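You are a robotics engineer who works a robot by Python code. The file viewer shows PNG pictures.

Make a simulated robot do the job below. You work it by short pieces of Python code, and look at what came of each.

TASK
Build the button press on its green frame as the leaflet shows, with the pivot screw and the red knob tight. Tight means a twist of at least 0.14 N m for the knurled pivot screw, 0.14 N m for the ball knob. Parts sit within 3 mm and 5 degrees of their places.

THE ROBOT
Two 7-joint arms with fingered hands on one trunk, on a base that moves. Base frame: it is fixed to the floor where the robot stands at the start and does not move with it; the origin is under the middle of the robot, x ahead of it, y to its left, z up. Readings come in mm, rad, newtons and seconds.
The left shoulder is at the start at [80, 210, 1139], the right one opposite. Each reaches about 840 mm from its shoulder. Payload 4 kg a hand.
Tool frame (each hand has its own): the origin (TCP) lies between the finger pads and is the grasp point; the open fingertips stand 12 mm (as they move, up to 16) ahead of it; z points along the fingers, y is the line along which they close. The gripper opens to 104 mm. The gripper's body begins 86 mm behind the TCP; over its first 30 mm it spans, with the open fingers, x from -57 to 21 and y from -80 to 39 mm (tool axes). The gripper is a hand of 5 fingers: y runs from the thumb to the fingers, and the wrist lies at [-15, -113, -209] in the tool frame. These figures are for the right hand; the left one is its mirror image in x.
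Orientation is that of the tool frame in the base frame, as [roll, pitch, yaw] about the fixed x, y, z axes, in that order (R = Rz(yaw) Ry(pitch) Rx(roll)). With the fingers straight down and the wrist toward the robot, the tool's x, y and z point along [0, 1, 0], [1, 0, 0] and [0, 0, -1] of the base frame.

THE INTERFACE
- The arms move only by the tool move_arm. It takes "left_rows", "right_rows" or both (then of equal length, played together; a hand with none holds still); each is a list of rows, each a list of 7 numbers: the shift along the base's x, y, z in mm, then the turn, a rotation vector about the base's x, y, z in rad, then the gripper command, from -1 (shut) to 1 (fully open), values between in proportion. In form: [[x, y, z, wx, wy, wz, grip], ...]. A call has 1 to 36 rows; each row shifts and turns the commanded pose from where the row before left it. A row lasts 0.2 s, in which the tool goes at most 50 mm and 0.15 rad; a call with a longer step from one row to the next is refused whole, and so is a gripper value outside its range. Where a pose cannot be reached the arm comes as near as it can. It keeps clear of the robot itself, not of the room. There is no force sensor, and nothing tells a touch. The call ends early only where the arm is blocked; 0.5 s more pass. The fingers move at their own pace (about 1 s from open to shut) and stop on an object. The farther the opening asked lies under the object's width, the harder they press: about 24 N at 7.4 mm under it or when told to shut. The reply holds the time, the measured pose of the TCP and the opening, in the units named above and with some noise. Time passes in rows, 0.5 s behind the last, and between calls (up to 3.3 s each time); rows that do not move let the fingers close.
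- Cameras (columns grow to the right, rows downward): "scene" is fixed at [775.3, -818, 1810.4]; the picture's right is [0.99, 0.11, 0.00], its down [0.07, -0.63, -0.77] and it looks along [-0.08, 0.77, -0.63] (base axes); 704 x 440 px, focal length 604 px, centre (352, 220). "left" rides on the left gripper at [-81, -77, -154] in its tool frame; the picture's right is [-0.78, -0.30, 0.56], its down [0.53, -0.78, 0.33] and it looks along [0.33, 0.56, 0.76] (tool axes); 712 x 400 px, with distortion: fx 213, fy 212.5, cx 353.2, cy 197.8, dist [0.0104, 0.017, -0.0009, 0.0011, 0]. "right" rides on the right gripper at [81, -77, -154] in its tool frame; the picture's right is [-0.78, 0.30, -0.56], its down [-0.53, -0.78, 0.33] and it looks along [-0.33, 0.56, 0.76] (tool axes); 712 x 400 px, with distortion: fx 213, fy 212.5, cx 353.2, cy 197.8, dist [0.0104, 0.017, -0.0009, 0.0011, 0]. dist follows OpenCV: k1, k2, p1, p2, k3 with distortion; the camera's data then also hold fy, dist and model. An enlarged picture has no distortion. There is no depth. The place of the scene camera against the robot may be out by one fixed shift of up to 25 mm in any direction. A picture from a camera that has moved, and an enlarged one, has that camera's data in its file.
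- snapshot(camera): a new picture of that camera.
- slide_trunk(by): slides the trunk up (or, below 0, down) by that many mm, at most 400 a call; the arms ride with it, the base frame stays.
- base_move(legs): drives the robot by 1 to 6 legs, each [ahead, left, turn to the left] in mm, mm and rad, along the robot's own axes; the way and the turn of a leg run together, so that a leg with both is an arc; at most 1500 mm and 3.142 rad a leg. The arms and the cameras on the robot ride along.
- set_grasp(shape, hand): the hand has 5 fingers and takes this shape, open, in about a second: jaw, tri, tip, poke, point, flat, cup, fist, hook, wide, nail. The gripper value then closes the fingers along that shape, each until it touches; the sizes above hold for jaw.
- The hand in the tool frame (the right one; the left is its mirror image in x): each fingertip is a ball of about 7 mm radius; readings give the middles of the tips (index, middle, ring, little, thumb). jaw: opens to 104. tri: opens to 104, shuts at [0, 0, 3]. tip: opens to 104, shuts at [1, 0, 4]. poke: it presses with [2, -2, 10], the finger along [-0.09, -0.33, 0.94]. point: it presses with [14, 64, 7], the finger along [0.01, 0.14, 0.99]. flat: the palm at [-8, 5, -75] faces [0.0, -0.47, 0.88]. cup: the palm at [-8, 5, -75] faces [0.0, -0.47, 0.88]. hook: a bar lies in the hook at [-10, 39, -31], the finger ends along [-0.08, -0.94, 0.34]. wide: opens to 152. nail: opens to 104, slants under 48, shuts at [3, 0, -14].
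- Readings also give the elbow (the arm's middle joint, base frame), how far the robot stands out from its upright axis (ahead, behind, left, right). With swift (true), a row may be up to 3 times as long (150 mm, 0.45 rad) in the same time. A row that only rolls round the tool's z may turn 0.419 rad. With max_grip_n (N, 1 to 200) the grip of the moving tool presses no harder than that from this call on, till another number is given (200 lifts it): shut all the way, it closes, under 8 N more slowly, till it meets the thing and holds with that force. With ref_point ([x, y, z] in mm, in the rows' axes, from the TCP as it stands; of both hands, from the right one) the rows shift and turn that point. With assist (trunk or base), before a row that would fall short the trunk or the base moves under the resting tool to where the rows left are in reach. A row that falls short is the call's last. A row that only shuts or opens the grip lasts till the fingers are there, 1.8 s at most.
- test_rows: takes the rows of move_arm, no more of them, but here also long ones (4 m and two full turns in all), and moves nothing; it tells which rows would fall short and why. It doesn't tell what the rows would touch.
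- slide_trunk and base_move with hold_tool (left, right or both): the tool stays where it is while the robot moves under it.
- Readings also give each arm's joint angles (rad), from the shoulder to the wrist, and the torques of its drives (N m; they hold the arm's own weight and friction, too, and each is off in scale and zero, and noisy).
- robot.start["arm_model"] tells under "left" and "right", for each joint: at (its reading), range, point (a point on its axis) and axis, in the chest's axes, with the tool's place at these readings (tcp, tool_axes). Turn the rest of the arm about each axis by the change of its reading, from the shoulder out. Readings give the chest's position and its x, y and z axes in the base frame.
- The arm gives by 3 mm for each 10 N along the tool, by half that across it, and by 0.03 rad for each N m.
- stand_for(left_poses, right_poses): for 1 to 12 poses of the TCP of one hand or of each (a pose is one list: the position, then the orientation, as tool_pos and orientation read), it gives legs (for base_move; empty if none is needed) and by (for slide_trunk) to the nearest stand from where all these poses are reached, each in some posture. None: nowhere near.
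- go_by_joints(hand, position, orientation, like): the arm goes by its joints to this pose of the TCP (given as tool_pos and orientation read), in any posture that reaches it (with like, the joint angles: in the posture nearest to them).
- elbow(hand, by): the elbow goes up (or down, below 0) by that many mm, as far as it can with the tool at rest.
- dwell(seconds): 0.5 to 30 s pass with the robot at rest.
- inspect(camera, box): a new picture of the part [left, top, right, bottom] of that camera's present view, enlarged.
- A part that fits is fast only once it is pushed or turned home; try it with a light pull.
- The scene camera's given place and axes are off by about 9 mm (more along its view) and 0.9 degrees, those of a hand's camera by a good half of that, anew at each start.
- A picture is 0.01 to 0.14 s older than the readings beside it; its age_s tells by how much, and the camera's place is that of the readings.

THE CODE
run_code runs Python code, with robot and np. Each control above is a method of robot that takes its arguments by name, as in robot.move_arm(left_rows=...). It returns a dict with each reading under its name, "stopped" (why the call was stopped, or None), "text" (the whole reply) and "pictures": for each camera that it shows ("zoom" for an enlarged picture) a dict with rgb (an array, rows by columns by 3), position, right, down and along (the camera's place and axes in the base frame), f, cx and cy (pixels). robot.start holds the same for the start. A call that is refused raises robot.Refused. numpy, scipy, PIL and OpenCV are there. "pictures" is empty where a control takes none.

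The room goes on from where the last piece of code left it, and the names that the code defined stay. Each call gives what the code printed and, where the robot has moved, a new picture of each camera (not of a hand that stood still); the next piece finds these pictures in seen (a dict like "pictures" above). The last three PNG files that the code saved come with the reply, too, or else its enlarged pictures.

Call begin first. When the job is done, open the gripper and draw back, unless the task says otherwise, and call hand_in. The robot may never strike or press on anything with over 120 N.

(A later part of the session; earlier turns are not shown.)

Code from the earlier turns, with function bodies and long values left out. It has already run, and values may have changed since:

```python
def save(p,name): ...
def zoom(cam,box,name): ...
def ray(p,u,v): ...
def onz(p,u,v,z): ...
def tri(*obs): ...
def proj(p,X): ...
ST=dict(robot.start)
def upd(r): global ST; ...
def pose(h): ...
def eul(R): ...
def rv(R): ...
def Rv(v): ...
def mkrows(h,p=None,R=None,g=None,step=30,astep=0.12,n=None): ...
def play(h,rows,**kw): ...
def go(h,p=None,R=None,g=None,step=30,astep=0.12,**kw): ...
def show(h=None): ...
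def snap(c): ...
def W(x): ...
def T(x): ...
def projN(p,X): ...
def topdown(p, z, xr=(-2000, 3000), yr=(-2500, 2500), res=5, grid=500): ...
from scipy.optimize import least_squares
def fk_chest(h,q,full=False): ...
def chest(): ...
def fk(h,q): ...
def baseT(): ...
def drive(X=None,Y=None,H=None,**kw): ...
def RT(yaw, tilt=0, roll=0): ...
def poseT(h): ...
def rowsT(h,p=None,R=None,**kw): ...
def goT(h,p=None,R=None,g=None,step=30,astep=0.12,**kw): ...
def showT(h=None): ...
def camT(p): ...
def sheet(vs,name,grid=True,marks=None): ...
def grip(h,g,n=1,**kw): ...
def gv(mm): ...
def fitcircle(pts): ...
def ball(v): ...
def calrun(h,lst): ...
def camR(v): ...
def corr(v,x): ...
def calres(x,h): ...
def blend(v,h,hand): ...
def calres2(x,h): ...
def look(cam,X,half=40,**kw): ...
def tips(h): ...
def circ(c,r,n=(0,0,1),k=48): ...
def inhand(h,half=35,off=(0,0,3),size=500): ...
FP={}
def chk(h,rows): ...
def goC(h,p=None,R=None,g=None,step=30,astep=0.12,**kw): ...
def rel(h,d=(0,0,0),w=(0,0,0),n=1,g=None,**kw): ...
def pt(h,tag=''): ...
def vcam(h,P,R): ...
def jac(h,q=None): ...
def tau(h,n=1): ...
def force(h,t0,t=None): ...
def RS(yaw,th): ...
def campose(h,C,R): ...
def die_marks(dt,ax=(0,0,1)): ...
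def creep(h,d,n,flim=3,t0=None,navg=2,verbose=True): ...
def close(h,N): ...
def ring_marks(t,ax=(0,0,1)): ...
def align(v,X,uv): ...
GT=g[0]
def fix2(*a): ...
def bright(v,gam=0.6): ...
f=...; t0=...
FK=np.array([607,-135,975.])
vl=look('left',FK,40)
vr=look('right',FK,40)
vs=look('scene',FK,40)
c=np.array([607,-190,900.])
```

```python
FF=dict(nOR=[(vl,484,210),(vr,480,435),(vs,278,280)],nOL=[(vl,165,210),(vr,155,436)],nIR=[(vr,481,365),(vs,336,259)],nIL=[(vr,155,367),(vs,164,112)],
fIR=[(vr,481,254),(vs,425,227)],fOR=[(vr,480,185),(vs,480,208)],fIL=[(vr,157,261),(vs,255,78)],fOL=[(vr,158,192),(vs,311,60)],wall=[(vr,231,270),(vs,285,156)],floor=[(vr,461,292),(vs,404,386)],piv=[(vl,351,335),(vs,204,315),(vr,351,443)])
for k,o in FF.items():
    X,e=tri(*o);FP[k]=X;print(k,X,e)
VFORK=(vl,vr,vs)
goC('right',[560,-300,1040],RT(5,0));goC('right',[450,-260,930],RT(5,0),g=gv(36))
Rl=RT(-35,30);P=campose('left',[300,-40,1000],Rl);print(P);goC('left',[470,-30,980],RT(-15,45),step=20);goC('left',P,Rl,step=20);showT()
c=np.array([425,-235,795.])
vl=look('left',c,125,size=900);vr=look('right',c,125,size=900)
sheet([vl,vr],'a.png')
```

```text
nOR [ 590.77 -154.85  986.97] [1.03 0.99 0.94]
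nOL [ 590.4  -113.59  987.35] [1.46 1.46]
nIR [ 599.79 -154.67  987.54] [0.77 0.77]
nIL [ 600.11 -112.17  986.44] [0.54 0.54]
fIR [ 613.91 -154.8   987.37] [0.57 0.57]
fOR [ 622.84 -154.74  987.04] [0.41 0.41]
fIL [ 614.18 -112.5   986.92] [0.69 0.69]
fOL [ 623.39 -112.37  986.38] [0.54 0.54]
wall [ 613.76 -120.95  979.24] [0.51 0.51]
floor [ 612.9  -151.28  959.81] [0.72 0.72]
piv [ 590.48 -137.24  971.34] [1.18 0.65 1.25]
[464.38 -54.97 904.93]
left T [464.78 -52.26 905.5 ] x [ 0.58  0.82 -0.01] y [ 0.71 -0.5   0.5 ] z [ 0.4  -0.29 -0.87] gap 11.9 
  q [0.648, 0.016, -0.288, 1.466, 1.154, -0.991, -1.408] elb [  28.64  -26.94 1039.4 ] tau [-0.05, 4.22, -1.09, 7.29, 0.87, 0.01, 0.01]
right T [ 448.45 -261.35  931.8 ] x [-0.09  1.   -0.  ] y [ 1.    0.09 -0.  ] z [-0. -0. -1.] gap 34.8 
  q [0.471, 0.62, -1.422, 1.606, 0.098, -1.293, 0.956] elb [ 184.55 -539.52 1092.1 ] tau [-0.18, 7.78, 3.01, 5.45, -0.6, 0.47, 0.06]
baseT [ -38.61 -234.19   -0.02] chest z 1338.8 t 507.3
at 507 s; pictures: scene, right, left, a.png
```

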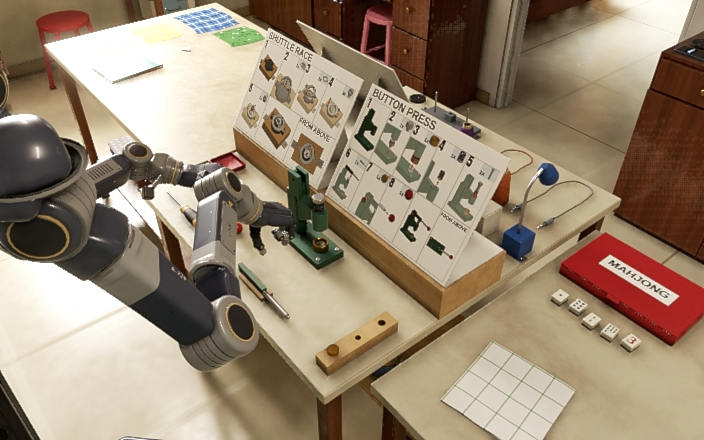

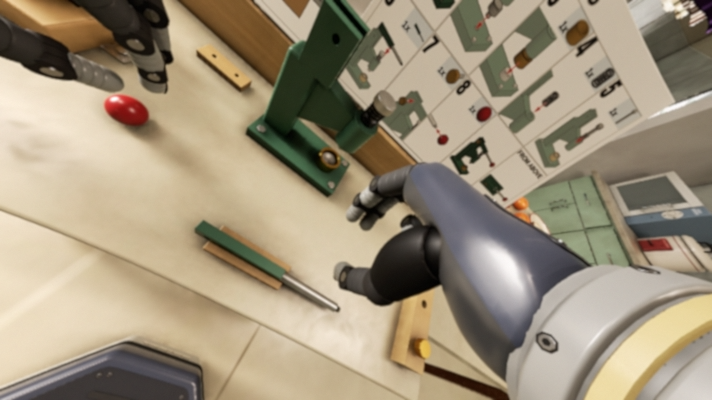

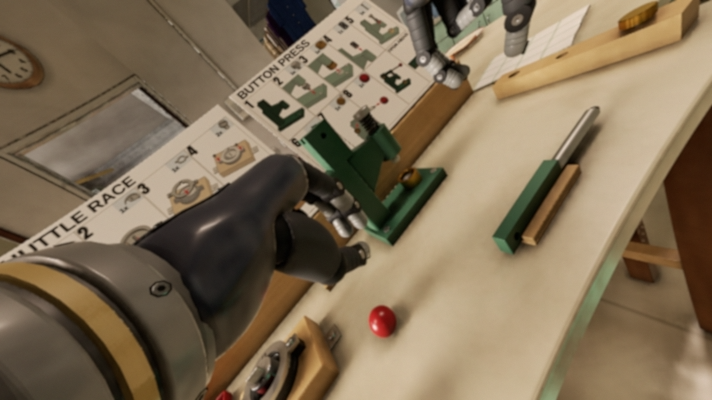

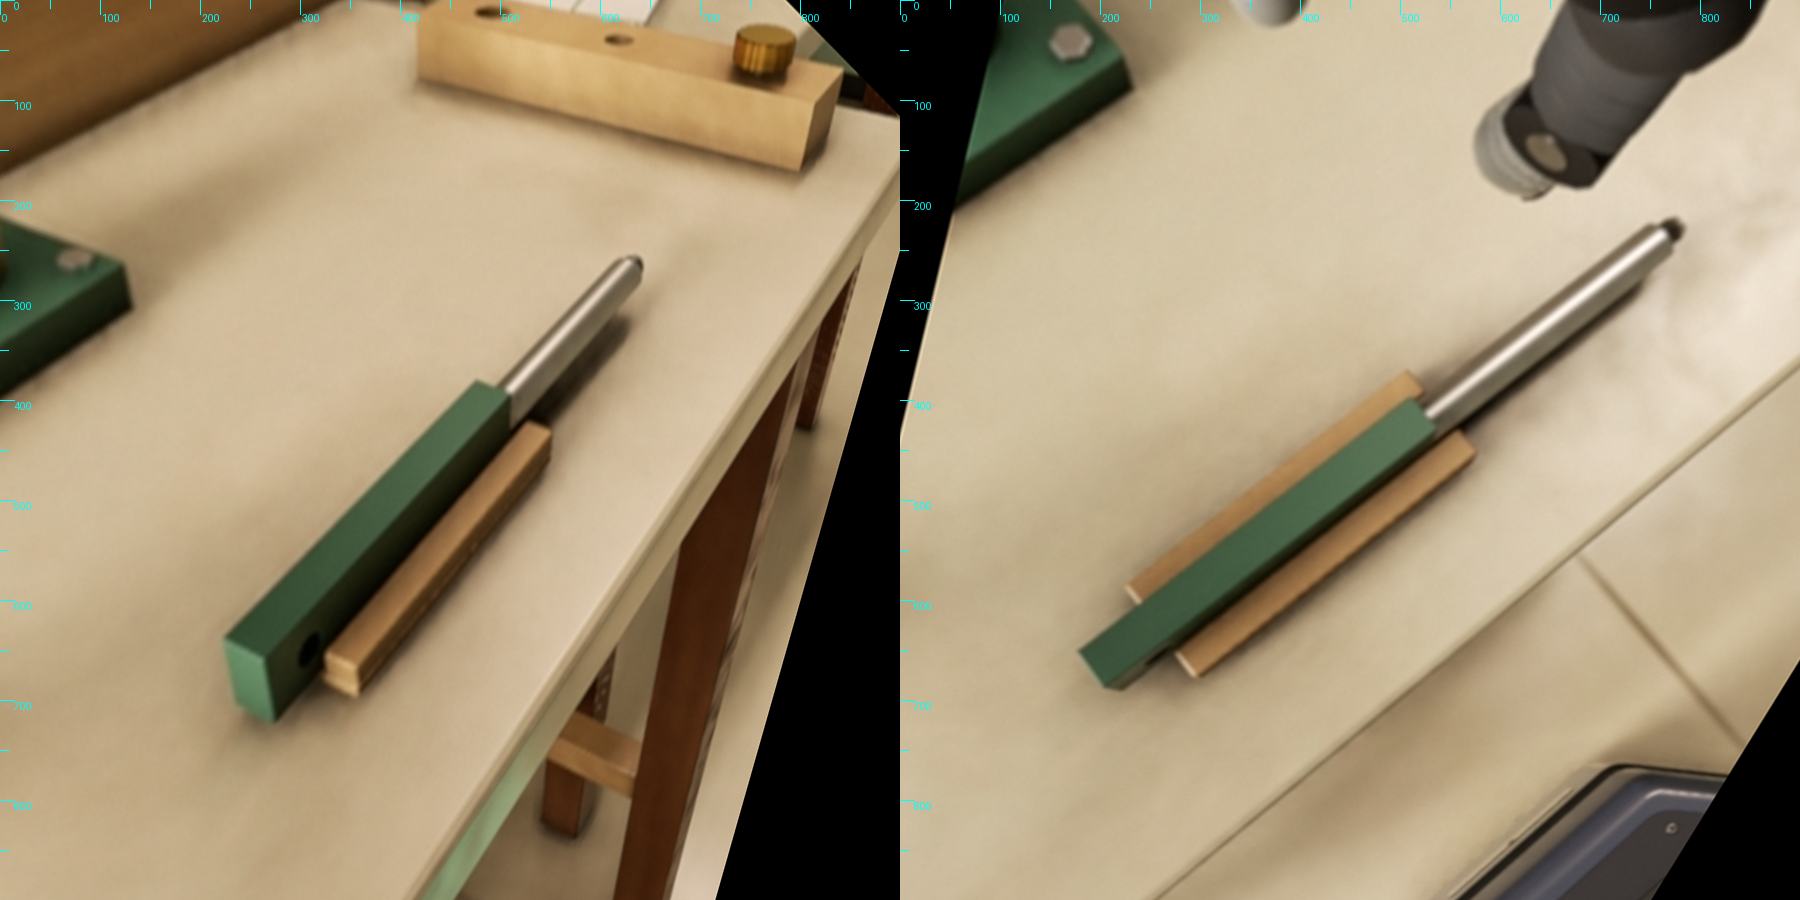

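```python
LF=dict(tBL=((224,638),(179,653)),tFL=((264,658),(205,686)),bFL=((274,723),(221,690)),tBR=((478,380),(510,397)),tFR=((510,393),(536,426)),hole=((308,650),(247,665)),railFL=((358,664),(297,677)),railFR=((550,430),(575,452)),tip=((637,263),(778,226)))
for k,(a,b) in LF.items():
    X,e=tri((vl,*a),(vr,*b));FP['l_'+k]=X;print(k,X,e)
v1=look('left',FP['l_hole'],30);v2=look('right',FP['l_tip'],30);v3=look('scene',FP['l_tip'],30)
sheet([bright(v1),v2,v3],'a.png')
```

```text
tBL [ 425.67 -142.03  807.31] [0.32 0.32]
tFL [ 414.72 -142.34  807.34] [0.32 0.32]
bFL [ 414.92 -141.91  783.88] [0.42 0.42]
tBR [ 425.85 -252.54  805.66] [0.33 0.33]
tFR [ 415.27 -252.74  805.23] [0.56 0.56]
hole [ 412.85 -153.34  799.68] [0.98 0.98]
railFL [ 403.71 -160.74  792.5 ] [0.11 0.11]
railFR [ 405.04 -259.79  791.08] [0.93 0.93]
tip [ 419.96 -352.41  793.09] [1.44 1.44]
at 507 s; pictures: a.png
```

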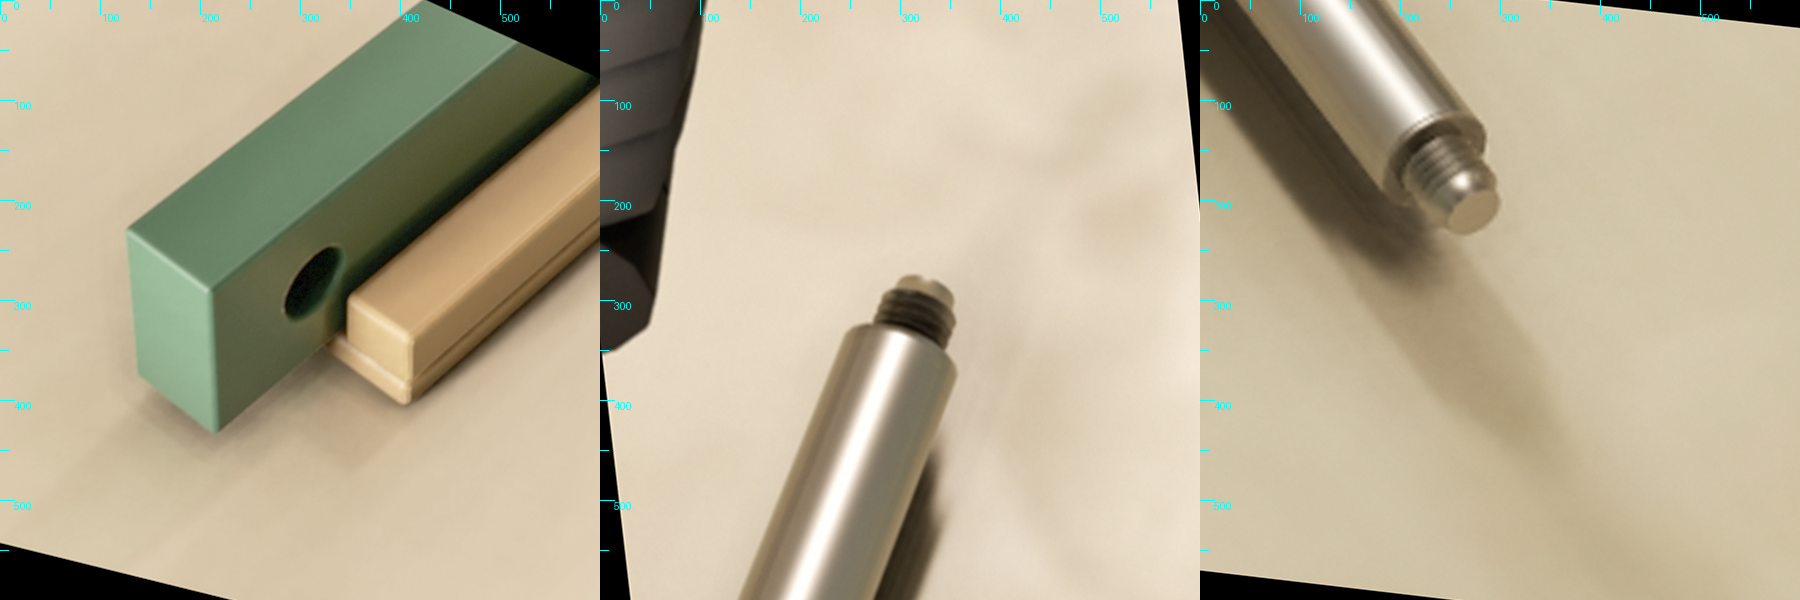

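```python
def onplane(v,u,w,ax,val):
    o,d=ray(v,u,w);return o+d*(val-o[ax])/d[ax]
for uv in((313,283),(211,290),(217,433)): print(onplane(v1,*uv,0,414.7))
LG=np.array([420.3,-222,806.5])
goC('right',LG+[0,0,70],RT(0,0),g=gv(32));goC('right',LG+[0,0,20],RT(0,0),step=15);showT('right')
c=LG+[0,-10,5]
vl=look('left',c,50);vr=look('right',c,50)
sheet([vl,vr],'a.png',marks=tips('right')+[FP['l_tBR'],FP['l_tFR']])
```

```text
[ 414.7  -156.96  795.07]
[ 414.7  -142.54  806.9 ]
[ 414.7  -142.41  783.34]
right T [ 423.7 -222.6  827.8] x [ 0.  1. -0.] y [ 1. -0.  0.] z [ 0. -0. -1.] gap 33.9 
  q [0.272, 0.496, -1.449, 1.304, -0.126, -1.131, 1.262] elb [ 172.6 -500.7 1071.3] tau [-0.73, 8.16, 2.68, 5.12, -0.59, 0.21, 0.04]
baseT [ -38.61 -234.19   -0.02] chest z 1338.3 t 510.3
at 510 s; pictures: scene, right, a.png
```

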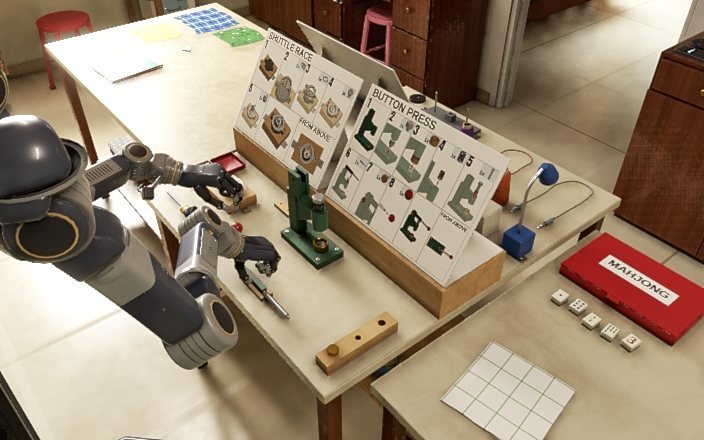

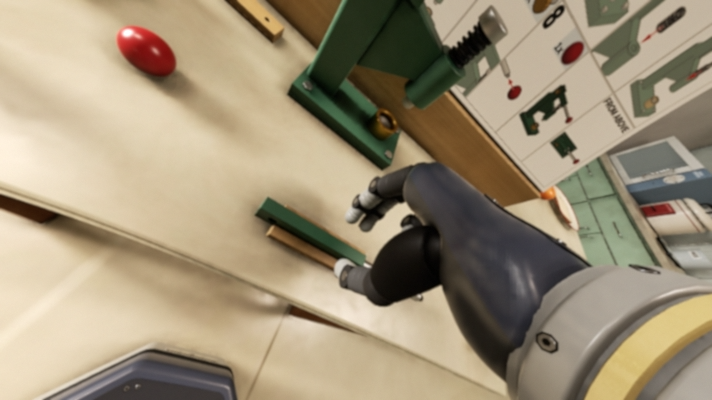

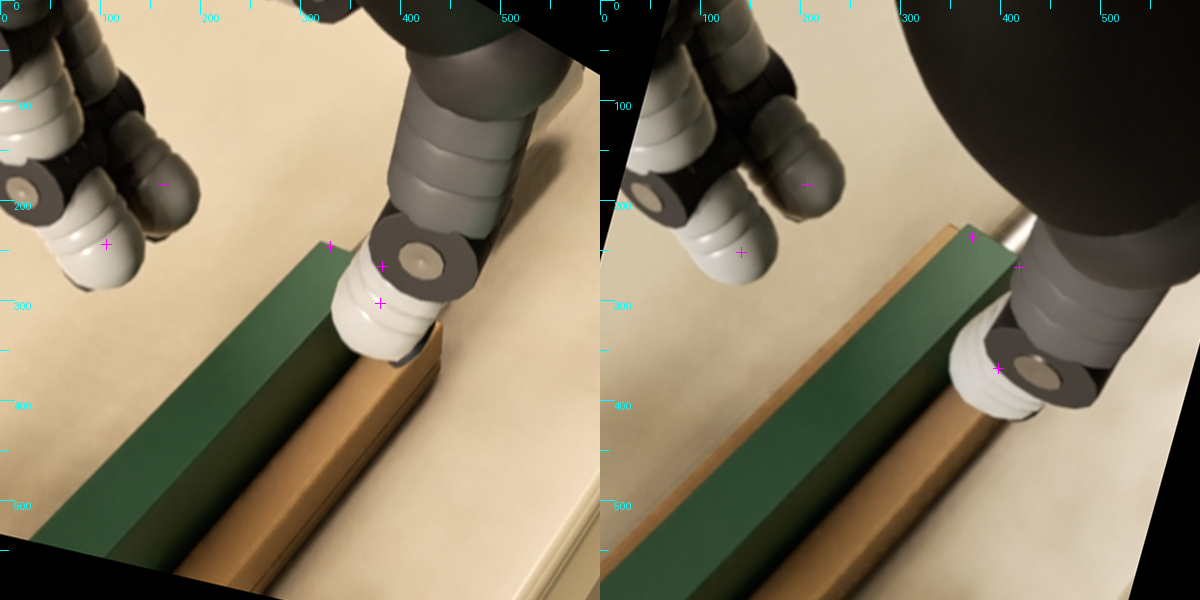

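```python
rel('right',[-2.2,0,0]);grip('right',gv(20));rel('right',[0,0,-18],n=3);pt('right')
t0,n,f=creep('right',[0,0,-1.2],8,flim=1.8)
c=LG+[0,0,-5]
vl=look('left',c,35);vr=look('right',c,35);vs=look('scene',c,35)
sheet([vl,vr,vs],'a.png')
```

```text
[ 420.09 -222.67  809.3 ] gap 20.0 tau [-0.19, 7.19, 2.36, 5.45, -0.7, 0.26, 0.08]
1 [ 420.09 -222.24  809.1 ] [-0.34 -0.15  0.56]
2 [ 419.88 -223.02  807.  ] [-0.25 -0.1   0.42]
3 [ 420.94 -222.1   805.5 ] [ 0.29  0.01 -0.15]
4 [ 420.3  -221.89  804.8 ] [-0.12 -0.12  0.19]
5 [ 420.94 -222.39  804.6 ] [-0.27 -0.19  0.63]
6 [ 421.08 -221.96  804.1 ] [ 0.92 -0.01  0.99]
7 [ 421.08 -221.82  804.  ] [ 0.73 -0.88  4.19]
at 521 s; pictures: scene, right, a.png
```

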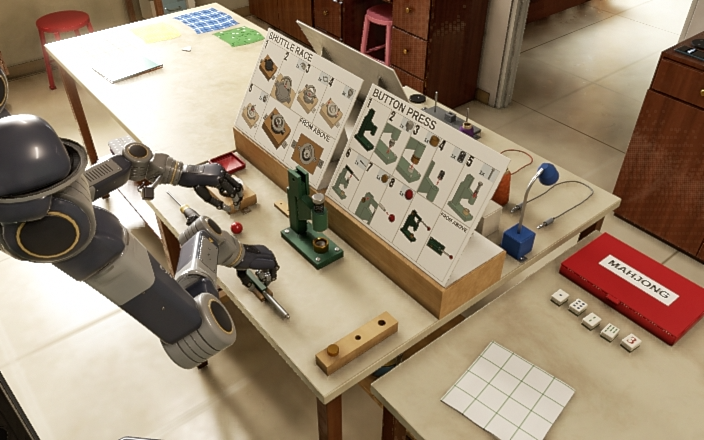

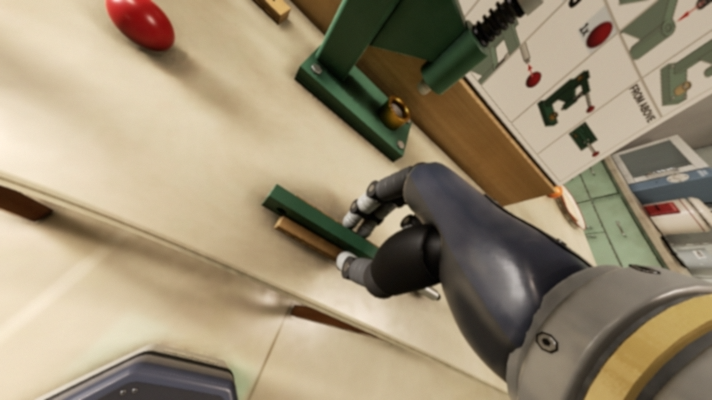

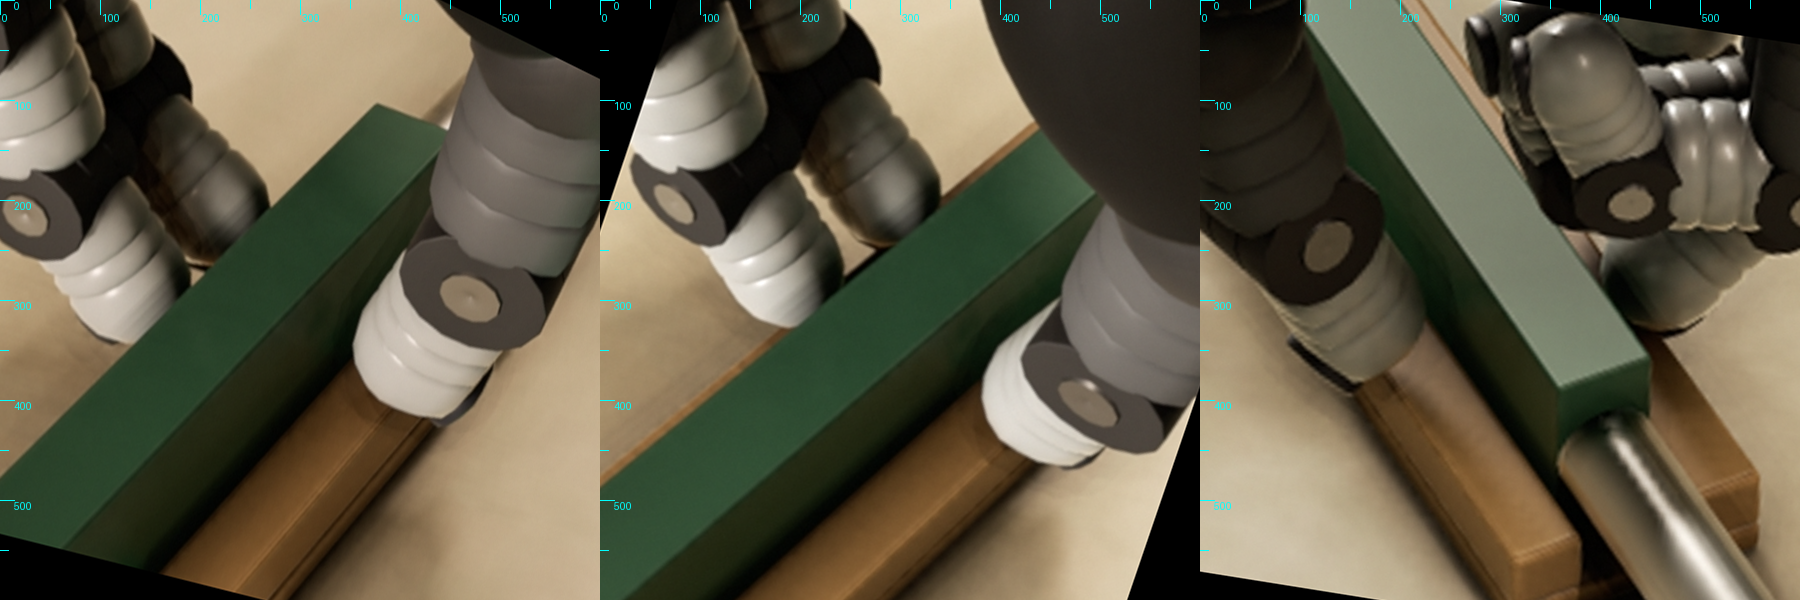

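```python
rel('right',[0,0,2.6]);t0=tau('right',2);close('right',18);print(force('right',t0,tau('right',2)));pt('right')
v1=look('scene',c,35)
rel('right',[0,0,8],n=3);print(force('right',t0,tau('right',2)));rel('right',[0,0,22],n=3);pt('right');print(force('right',t0,tau('right',2)))
c=np.array([425,-245,820.])
vl=look('left',c,125,size=900);vs=look('scene',c,125,size=900)
sheet([vl,vs],'a.png',marks=[np.array([FP['l_tBL'],FP['l_tBR'],FP['l_tFR'],FP['l_tFL'],FP['l_tBL']])+[0,0,30]]);sheet([v1],'b.png')
```

```text
gap 8.7 [[8.8, 10.9, 3.9], [-9.3, 11.3, 4.1], [-24.8, -4.9, -65.2], [-37.3, -5.6, -70.4], [0.6, -10.7, 2.4]]
[-0.86 -0.02 -1.74]
 [ 419.24 -220.83  804.1 ] gap 8.7 tau [-0.23, 8.46, 2.49, 5.64, -0.83, 0.36, 0.1]
[-0.03  0.12 -4.23]
 [ 421.93 -222.24  834.6 ] gap 7.5 tau [0.08, 8.82, 2.8, 6.58, -0.85, 0.37, 0.05]
[-0.25  0.04 -3.83]
at 528 s; pictures: scene, right, a.png, b.png
```

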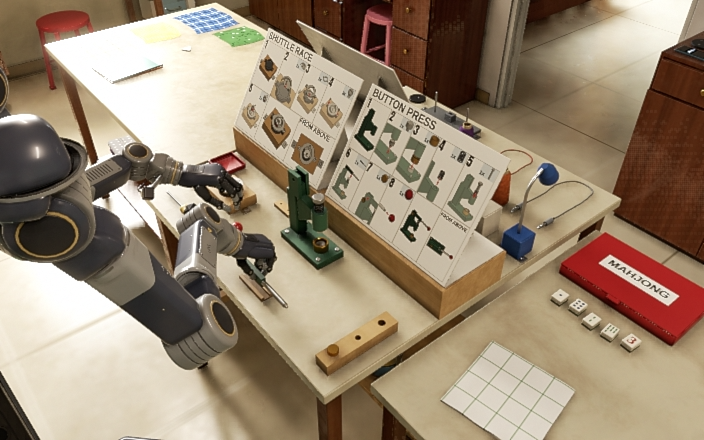

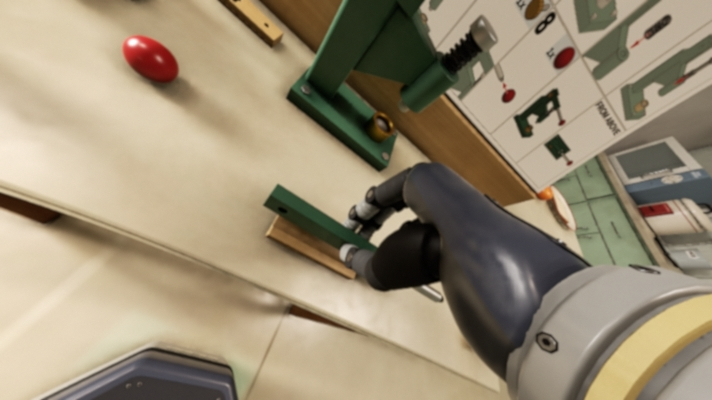

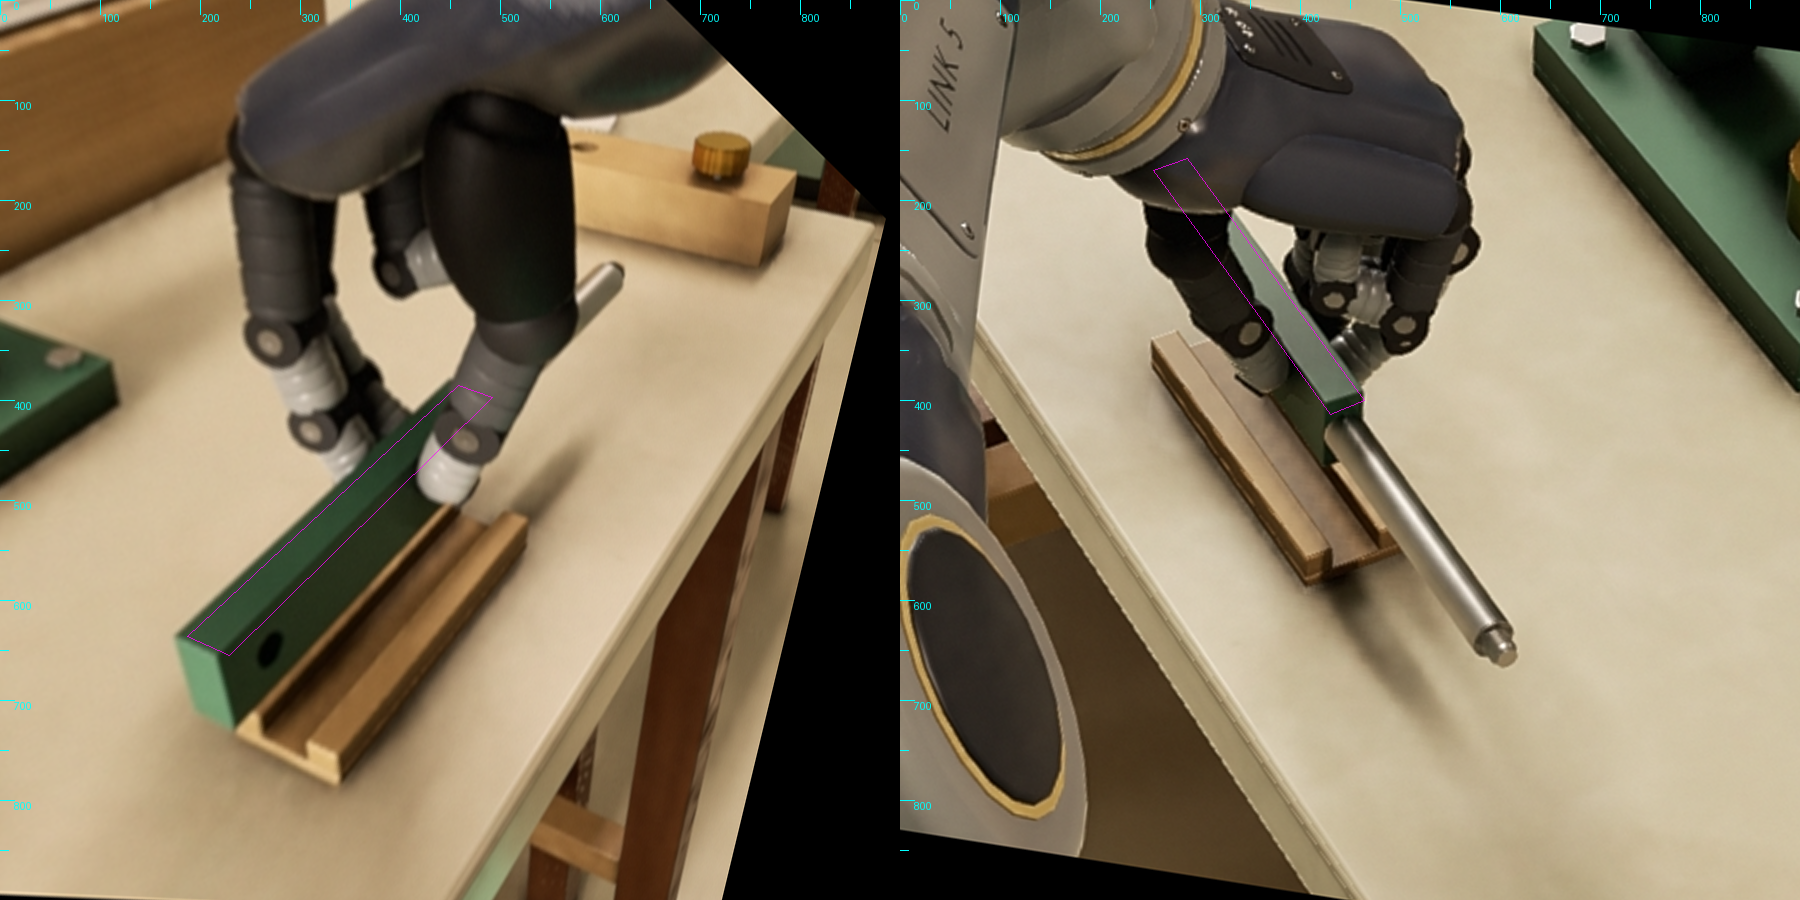

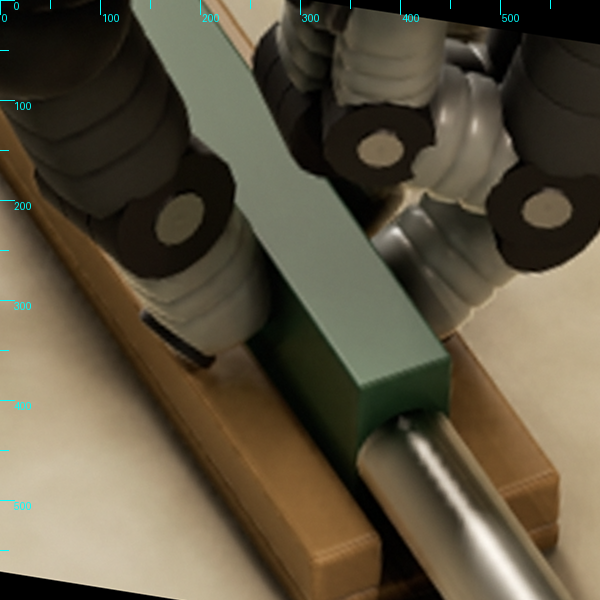

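```python
Rl=RT(-22,50);P=campose('left',[420,30,1050],Rl);print(P,proj(vcam('left',P,Rl),[607,-135,990]))
goC('left',[480,20,1000],RT(-25,45),step=20);goC('left',P,Rl,step=20)
goC('right',[440,-230,1030],RT(0,0),step=20)
goC('right',[607,-204,1024],RT(0,0),step=15);showT()
c=np.array([607,-140,995.])
vl=look('left',c,45);vr=look('right',c,45);vs=look('scene',c,45)
sheet([bright(vl,.7),bright(vr,.7),bright(vs,.7)],'a.png')
```

```text
[ 605.67   43.45 1009.65] [520.68 140.08]
left T [ 605.28   43.27 1007.7 ] x [0.37 0.93 0.01] y [ 0.6  -0.25  0.76] z [ 0.71 -0.28 -0.65] gap 11.9 
  q [0.635, 0.375, -0.274, 1.162, 1.641, -0.766, -1.59] elb [ 114.83   34.79 1051.3 ] tau [-0.12, 9.53, -0.29, 6.73, 0.88, -0.06, 0.03]
right T [ 607.12 -203.08 1026.4 ] x [0. 1. 0.] y [ 1. -0.  0.] z [ 0.  0. -1.] gap 6.9 
  q [-0.044, 1.086, -1.033, 0.976, 0.375, -1.253, 0.895] elb [ 299.95 -451.28 1190.1 ] tau [-0.12, 17.95, 3.74, 5.11, -0.77, 0.78, 0.08]
baseT [ -38.61 -234.19   -0.02] chest z 1339.3 t 538.5
at 539 s; pictures: scene, right, left, a.png
```

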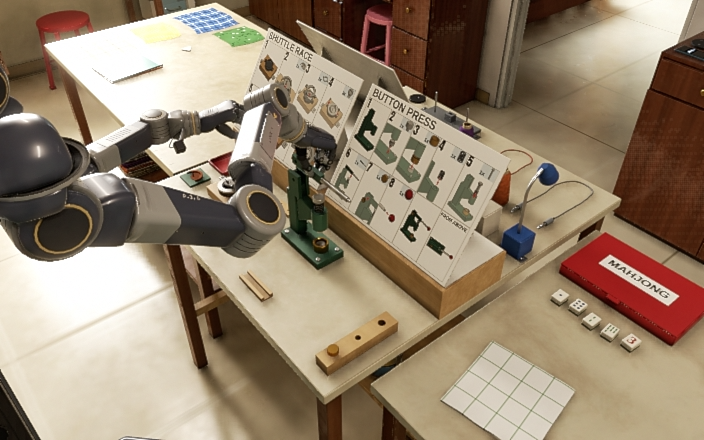

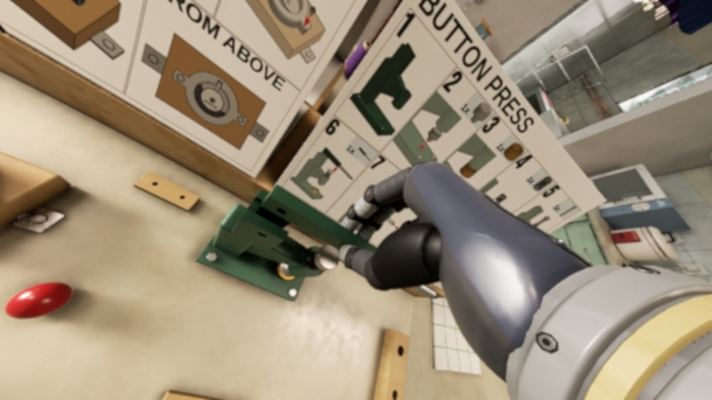

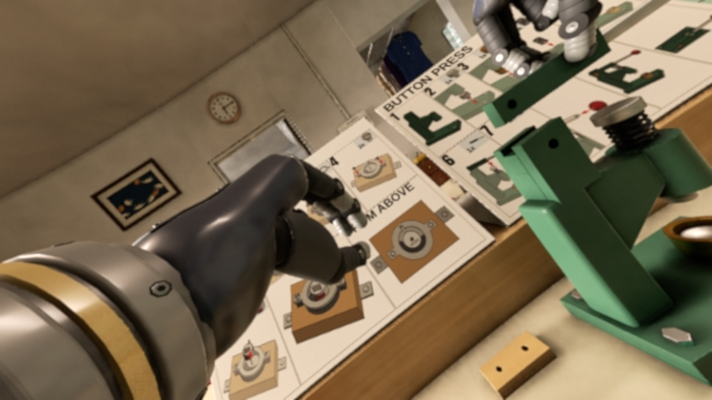

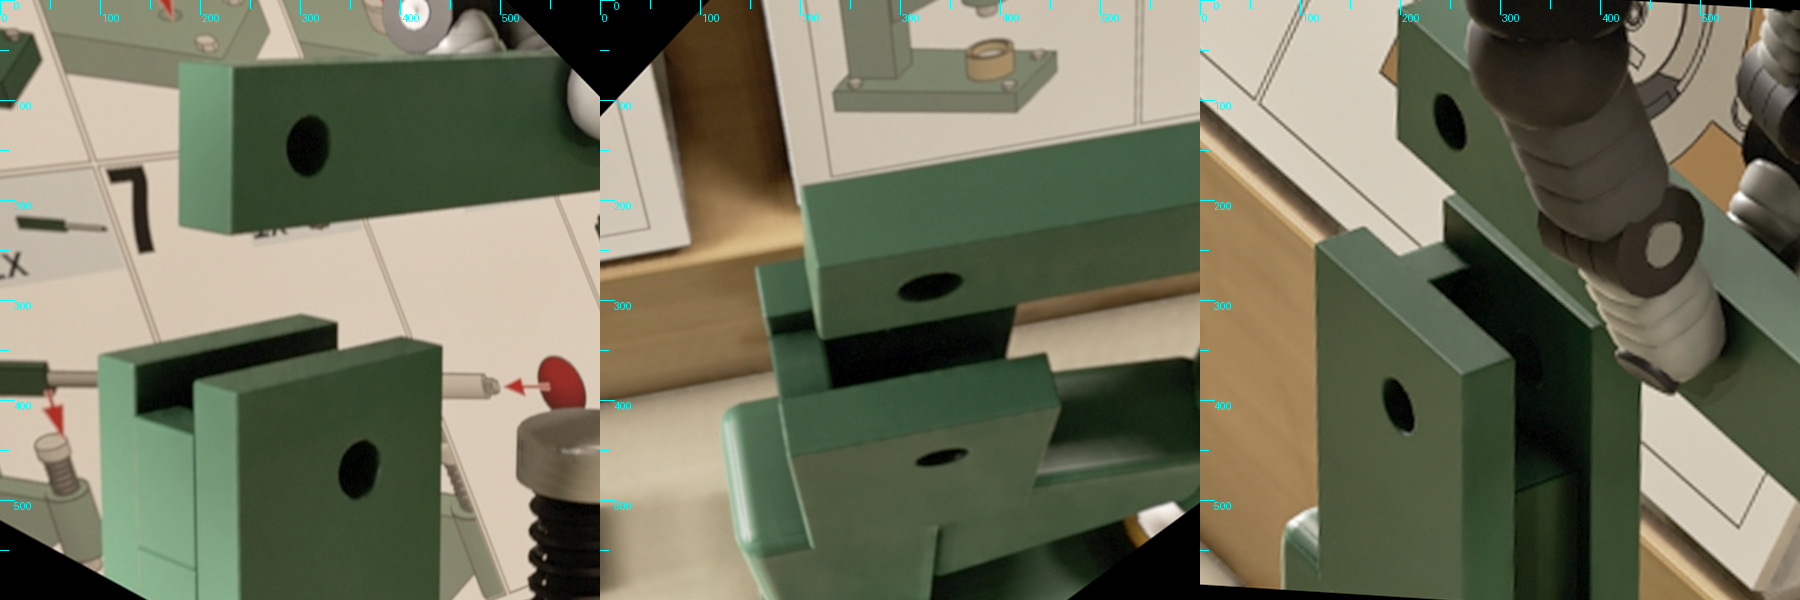

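```python
FM=dict(nOR=[590.9,-154.8,987],nOL=[590.9,-112.8,987],nIR=[599.9,-154.8,987],nIL=[599.9,-112.8,987],fIR=[613.9,-154.8,987],fOR=[622.9,-154.8,987],fIL=[613.9,-112.8,987],fOL=[622.9,-112.8,987],piv=[590.9,-137,971.3])
def refit(v,obs,M=FM):
    def res(x):
        w=corr(v,x);o=[]
        for k,uv in obs.items(): o+=list(proj(w,M[k])-np.array(uv))
        return np.r_[o,x[:3]/3*1.5,x[3:]/0.008*1.5]
    o=least_squares(res,np.zeros(6),x_scale=[1,1,1,.01,.01,.01]);print('refit',o.x[:3],np.degrees(o.x[3:]),o.fun[:-6]);return corr(v,o.x)
al=refit(vl,dict(piv=(359,470),nOL=(238,393),nOR=(442,346),nIL=(195,381),nIR=(401,337),fIL=(135,364),fOL=(99,354),fOR=(302,314),fIR=(338,322)))
ar=refit(vr,dict(piv=(342,457),nOL=(190,457),nOR=(461,407),nIL=(181,402),nIR=(446,353),fOL=(156,268),fIL=(168,319)))
as_=refit(vs,dict(piv=(199,406),nOL=(116,243),nOR=(263,377),nIL=(164,228),nIR=(313,359),fIL=(244,199),fIR=(392,329)))
def linedist(v,A,Bp,uv):
    a=proj(v,A);b=proj(v,Bp);t=(b-a)/np.linalg.norm(b-a);r=np.array(uv)-a;return t[0]*r[1]-t[1]*r[0]
def fitlever(pts,lines,x0):
    # lever axes: origin = middle of the hole, x across, y toward the short end, z up
    def LP(x,p): return x[:3]+Rv(x[3:6])@np.array(p,float)
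    def res(x):
        o=[]
        for v,p,uv in pts: o+=list(proj(v,LP(x,p))-np.array(uv))
        for v,p,q,uv in lines: o.append(linedist(v,LP(x,p),LP(x,q),uv))
        return np.array(o)
    o=least_squares(res,x0,x_scale=[1,1,1,.01,.01,.01]);print(o.x[:3],np.degrees(o.x[3:]),o.fun);return o.x
w,hh,e=6.0,12.0,15.0
tF,bF,tB,bB,ho=[-w,e,hh],[-w,e,-hh],[w,e,hh],[w,e,-hh],[-w,0,0]
far=lambda p:[p[0],-95,p[2]]
x=fitlever([(al,ho,(308,146)),(ar,ho,(331,287)),(as_,ho,(250,122)),(al,tF,(234,66)),(ar,tF,(218,268)),(as_,tF,(200,25)),(al,bF,(232,235)),(ar,bF,(223,341)),(as_,bF,(198,139)),(al,tB,(180,62)),(ar,tB,(202,187)),(al,bB,(179,227))],
 [(ar,tF,far(tF),(600,201)),(ar,bF,far(bF),(600,268)),(ar,tB,far(tB),(600,121)),(al,bF,far(bF),(600,189)),(as_,bF,far(bF),(600,500)),(as_,tF,far(tF),(600,363))],[607,-139,1015,0,0,0])
```

```text
refit [-5.87  3.56 -3.26] [ 0.18  0.36 -0.29] [ 1.03 -2.33 -1.71  0.9   1.14  0.59 -0.18  0.79  0.02 -0.16 -0.51  0.16 -0.84 -0.45 -0.09 -0.11  1.31  0.55]
refit [-1.88  0.16  0.74] [ 0.1  -0.05 -0.4 ] [ 0.98 -0.25  0.38  0.64 -0.98 -0.46 -0.27  0.08  0.16 -0.27  1.44  0.07 -1.67  0.2 ]
refit [ 1.25  1.4  -1.38] [ 0.06 -0.06 -0.13] [ 0.92 -0.26 -1.53  0.8   0.18  1.    0.68 -2.18  1.    0.27 -1.75 -0.96  0.49  1.34]
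[ 607.12 -135.92 1018.39] [ 1.12 -0.6   0.45] [  1.15   1.63   1.88   0.61   2.82   1.23  -0.35   2.64   2.37   3.24  -1.85 -16.07  -1.03   2.7    1.66  -1.51   0.66   1.7   -0.74   1.2    1.34  -0.17
  -1.32  -0.28  -2.83  -2.79   1.8   -2.18   0.87   1.82]
at 539 s; pictures: none, as the robot has not moved
```

```python
def relp(h,pt_,d,w,n=1,**kw):
    # turn by w (T axes) about the T-frame point pt_, and shift that point by d
    P=poseT(h)[0];r=P-np.array(pt_,float)
    return rel(h,np.array(d,float)+Rv(w)@r-r,w,n=n,**kw)
relp('right',x[:3],[606.9-x[0],-138-x[1],-16],-np.radians([1.0,-0.6,0.45]),n=3);pt('right')
c=np.array([607,-138,990.])
vl=look('left',c,40);vr=look('right',c,40);vs=look('scene',c,40)
sheet([bright(vl,.7),bright(vr,.7),bright(vs,.7)],'a.png')
```

```text
[ 606.13 -205.91 1010.7 ] gap 6.9 tau [0.06, 17.18, 3.44, 5.2, -0.85, 0.88, 0.12]
at 540 s; pictures: scene, right, a.png
```

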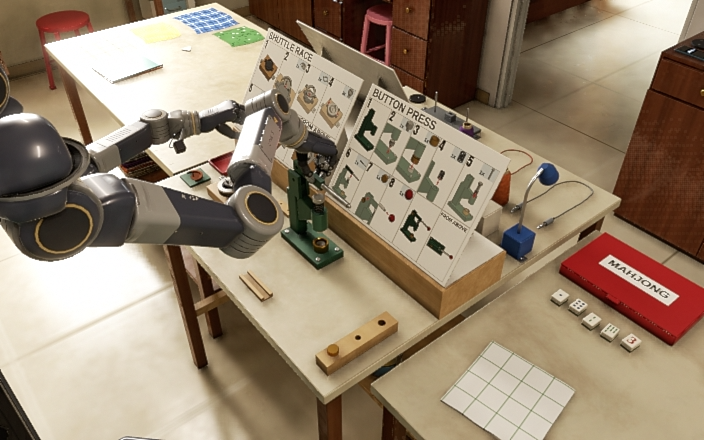

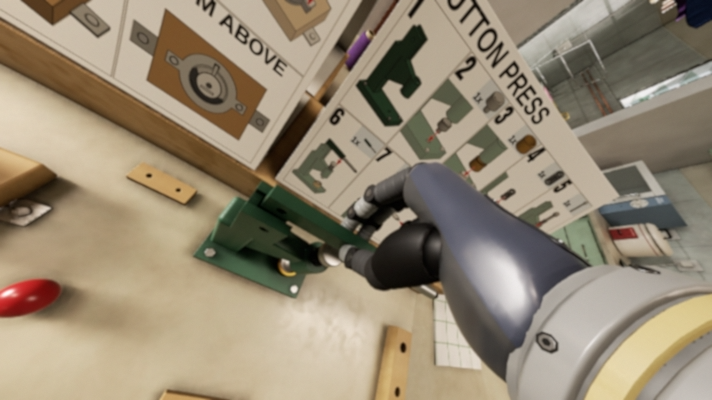

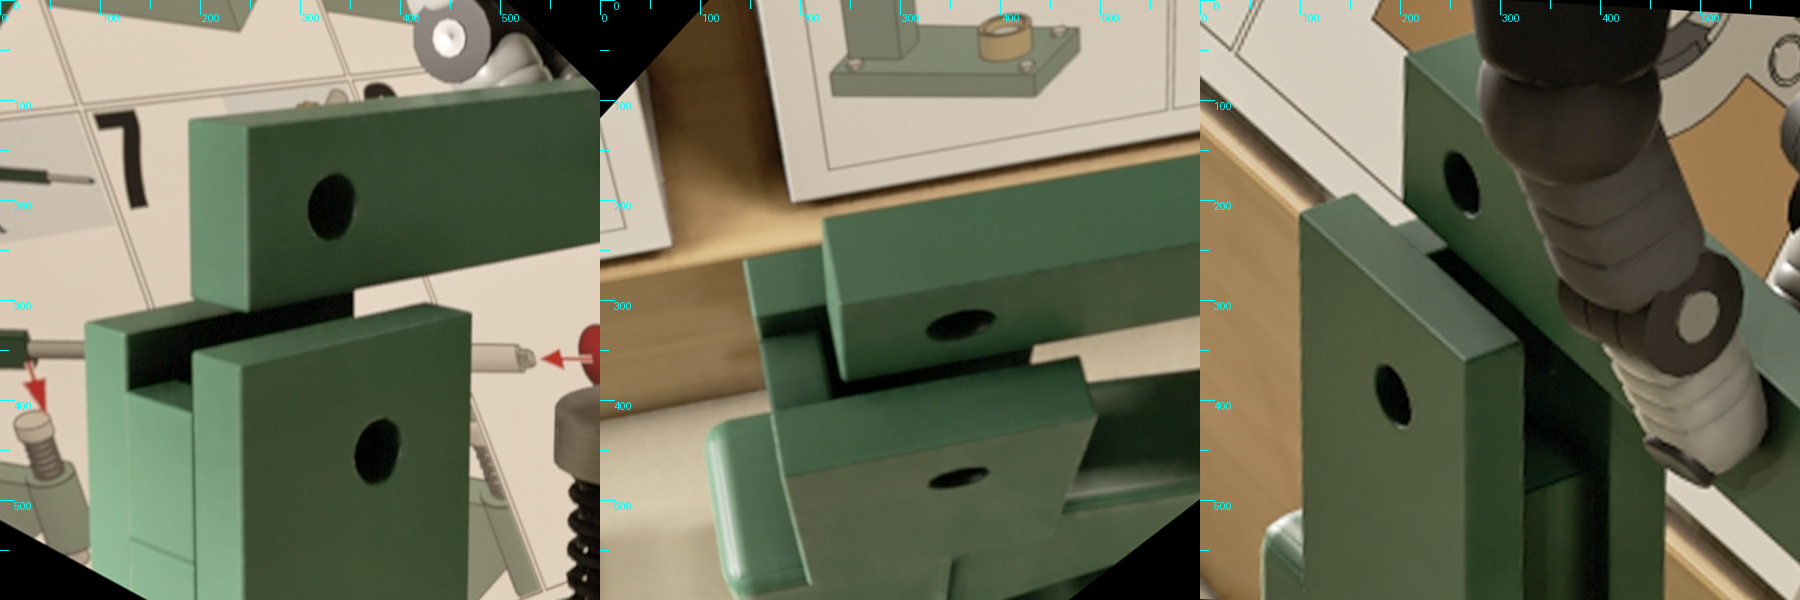

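```python
al=refit(vl,dict(piv=(378,452),nOL=(241,366),nOR=(472,314),nIL=(193,351),nIR=(426,303),fIL=(127,333),fOL=(86,323)))
ar=refit(vr,dict(piv=(359,478),nOL=(184,480),nOR=(497,416),nIL=(172,415),nIR=(479,357),fOL=(144,261),fIL=(157,320)))
as_=refit(vs,dict(piv=(193,397),nOL=(100,214),nOR=(265,363),nIL=(155,195),nIR=(323,344)))
x=fitlever([(al,ho,(332,207)),(ar,ho,(361,325)),(as_,ho,(262,184)),(al,tF,(248,127)),(ar,tF,(240,306)),(as_,tF,(206,57)),(al,bF,(248,312)),(ar,bF,(245,381)),(al,tB,(190,121)),(ar,tB,(222,219)),(al,bB,(192,298))],
 [(ar,tF,far(tF),(600,240)),(ar,bF,far(bF),(600,315)),(ar,tB,far(tB),(600,155)),(al,bF,far(bF),(600,242)),(as_,bF,far(bF),(600,561))],[607,-139,1002,0,0,0])
```

```text
refit [-4.78  3.72 -3.99] [ 0.15  0.05 -0.36] [ 1.19 -2.08 -1.32  0.52  1.22  0.3   0.38  1.99  0.03  0.38 -0.95  0.32 -0.49 -1.53]
refit [-1.66 -0.68  1.38] [ 0.05  0.   -0.17] [ 1.2  -0.14  0.22 -0.71 -0.85  1.53  0.56  0.14  0.01 -1.29  0.62  0.53 -1.75 -0.05]
refit [ 0.92  1.48 -1.38] [ 0.07 -0.04 -0.16] [ 1.31 -0.52 -1.94 -0.33  0.76  2.25 -0.26 -1.57  0.12  0.17]
[ 607.26 -138.18 1002.41] [-0.01  0.51 -0.29] [ 1.31  0.29  0.85  0.34  2.15  0.72 -1.39  0.8   0.24  2.05 -1.35 -0.83  0.63  0.    1.55  1.03 -2.45 -1.62 -0.04 -0.9  -1.34 -0.43 -2.02 -0.59  4.06 -0.24
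 -1.25]
at 540 s; pictures: none, as the robot has not moved
```

```python
rel('right',[-0.4,0,-1])
t0,n,f=creep('right',[0,0,-2],6,flim=2.5)
if np.linalg.norm(f)<2.5: t0,n,f=creep('right',[0,0,-3],4,flim=2.5,t0=t0)
c=np.array([607,-138,980.])
vl=look('left',c,40);vr=look('right',c,40);vs=look('scene',c,40)
sheet([bright(vl,.6),bright(vr,.6),bright(vs,.6)],'a.png')
```

```text
1 [ 605.64 -206.4  1008.5 ] [-0.03  0.08 -0.  ]
2 [ 606.63 -206.4  1005.2 ] [ 0.13 -0.18 -0.22]
3 [ 604.72 -205.63 1003.3 ] [-0.19 -0.19  0.33]
4 [ 605.85 -206.05 1001.2 ] [-0.51  0.    0.04]
5 [ 607.05 -206.69 1000.5 ] [-0.37 -0.13  0.13]
6 [ 605.64 -206.26  998.5 ] [ 0.03 -0.12  0.15]
1 [ 605.64 -205.98  995.7 ] [-0.02 -0.27  0.11]
2 [ 606.2  -205.41  992.2 ] [ 0.13  0.13 -0.2 ]
3 [ 607.12 -204.64  989.5 ] [ 0.23  0.01 -0.44]
4 [ 607.05 -205.7   986.8 ] [-0.21 -0.18  0.28]
at 551 s; pictures: scene, right, a.png
```

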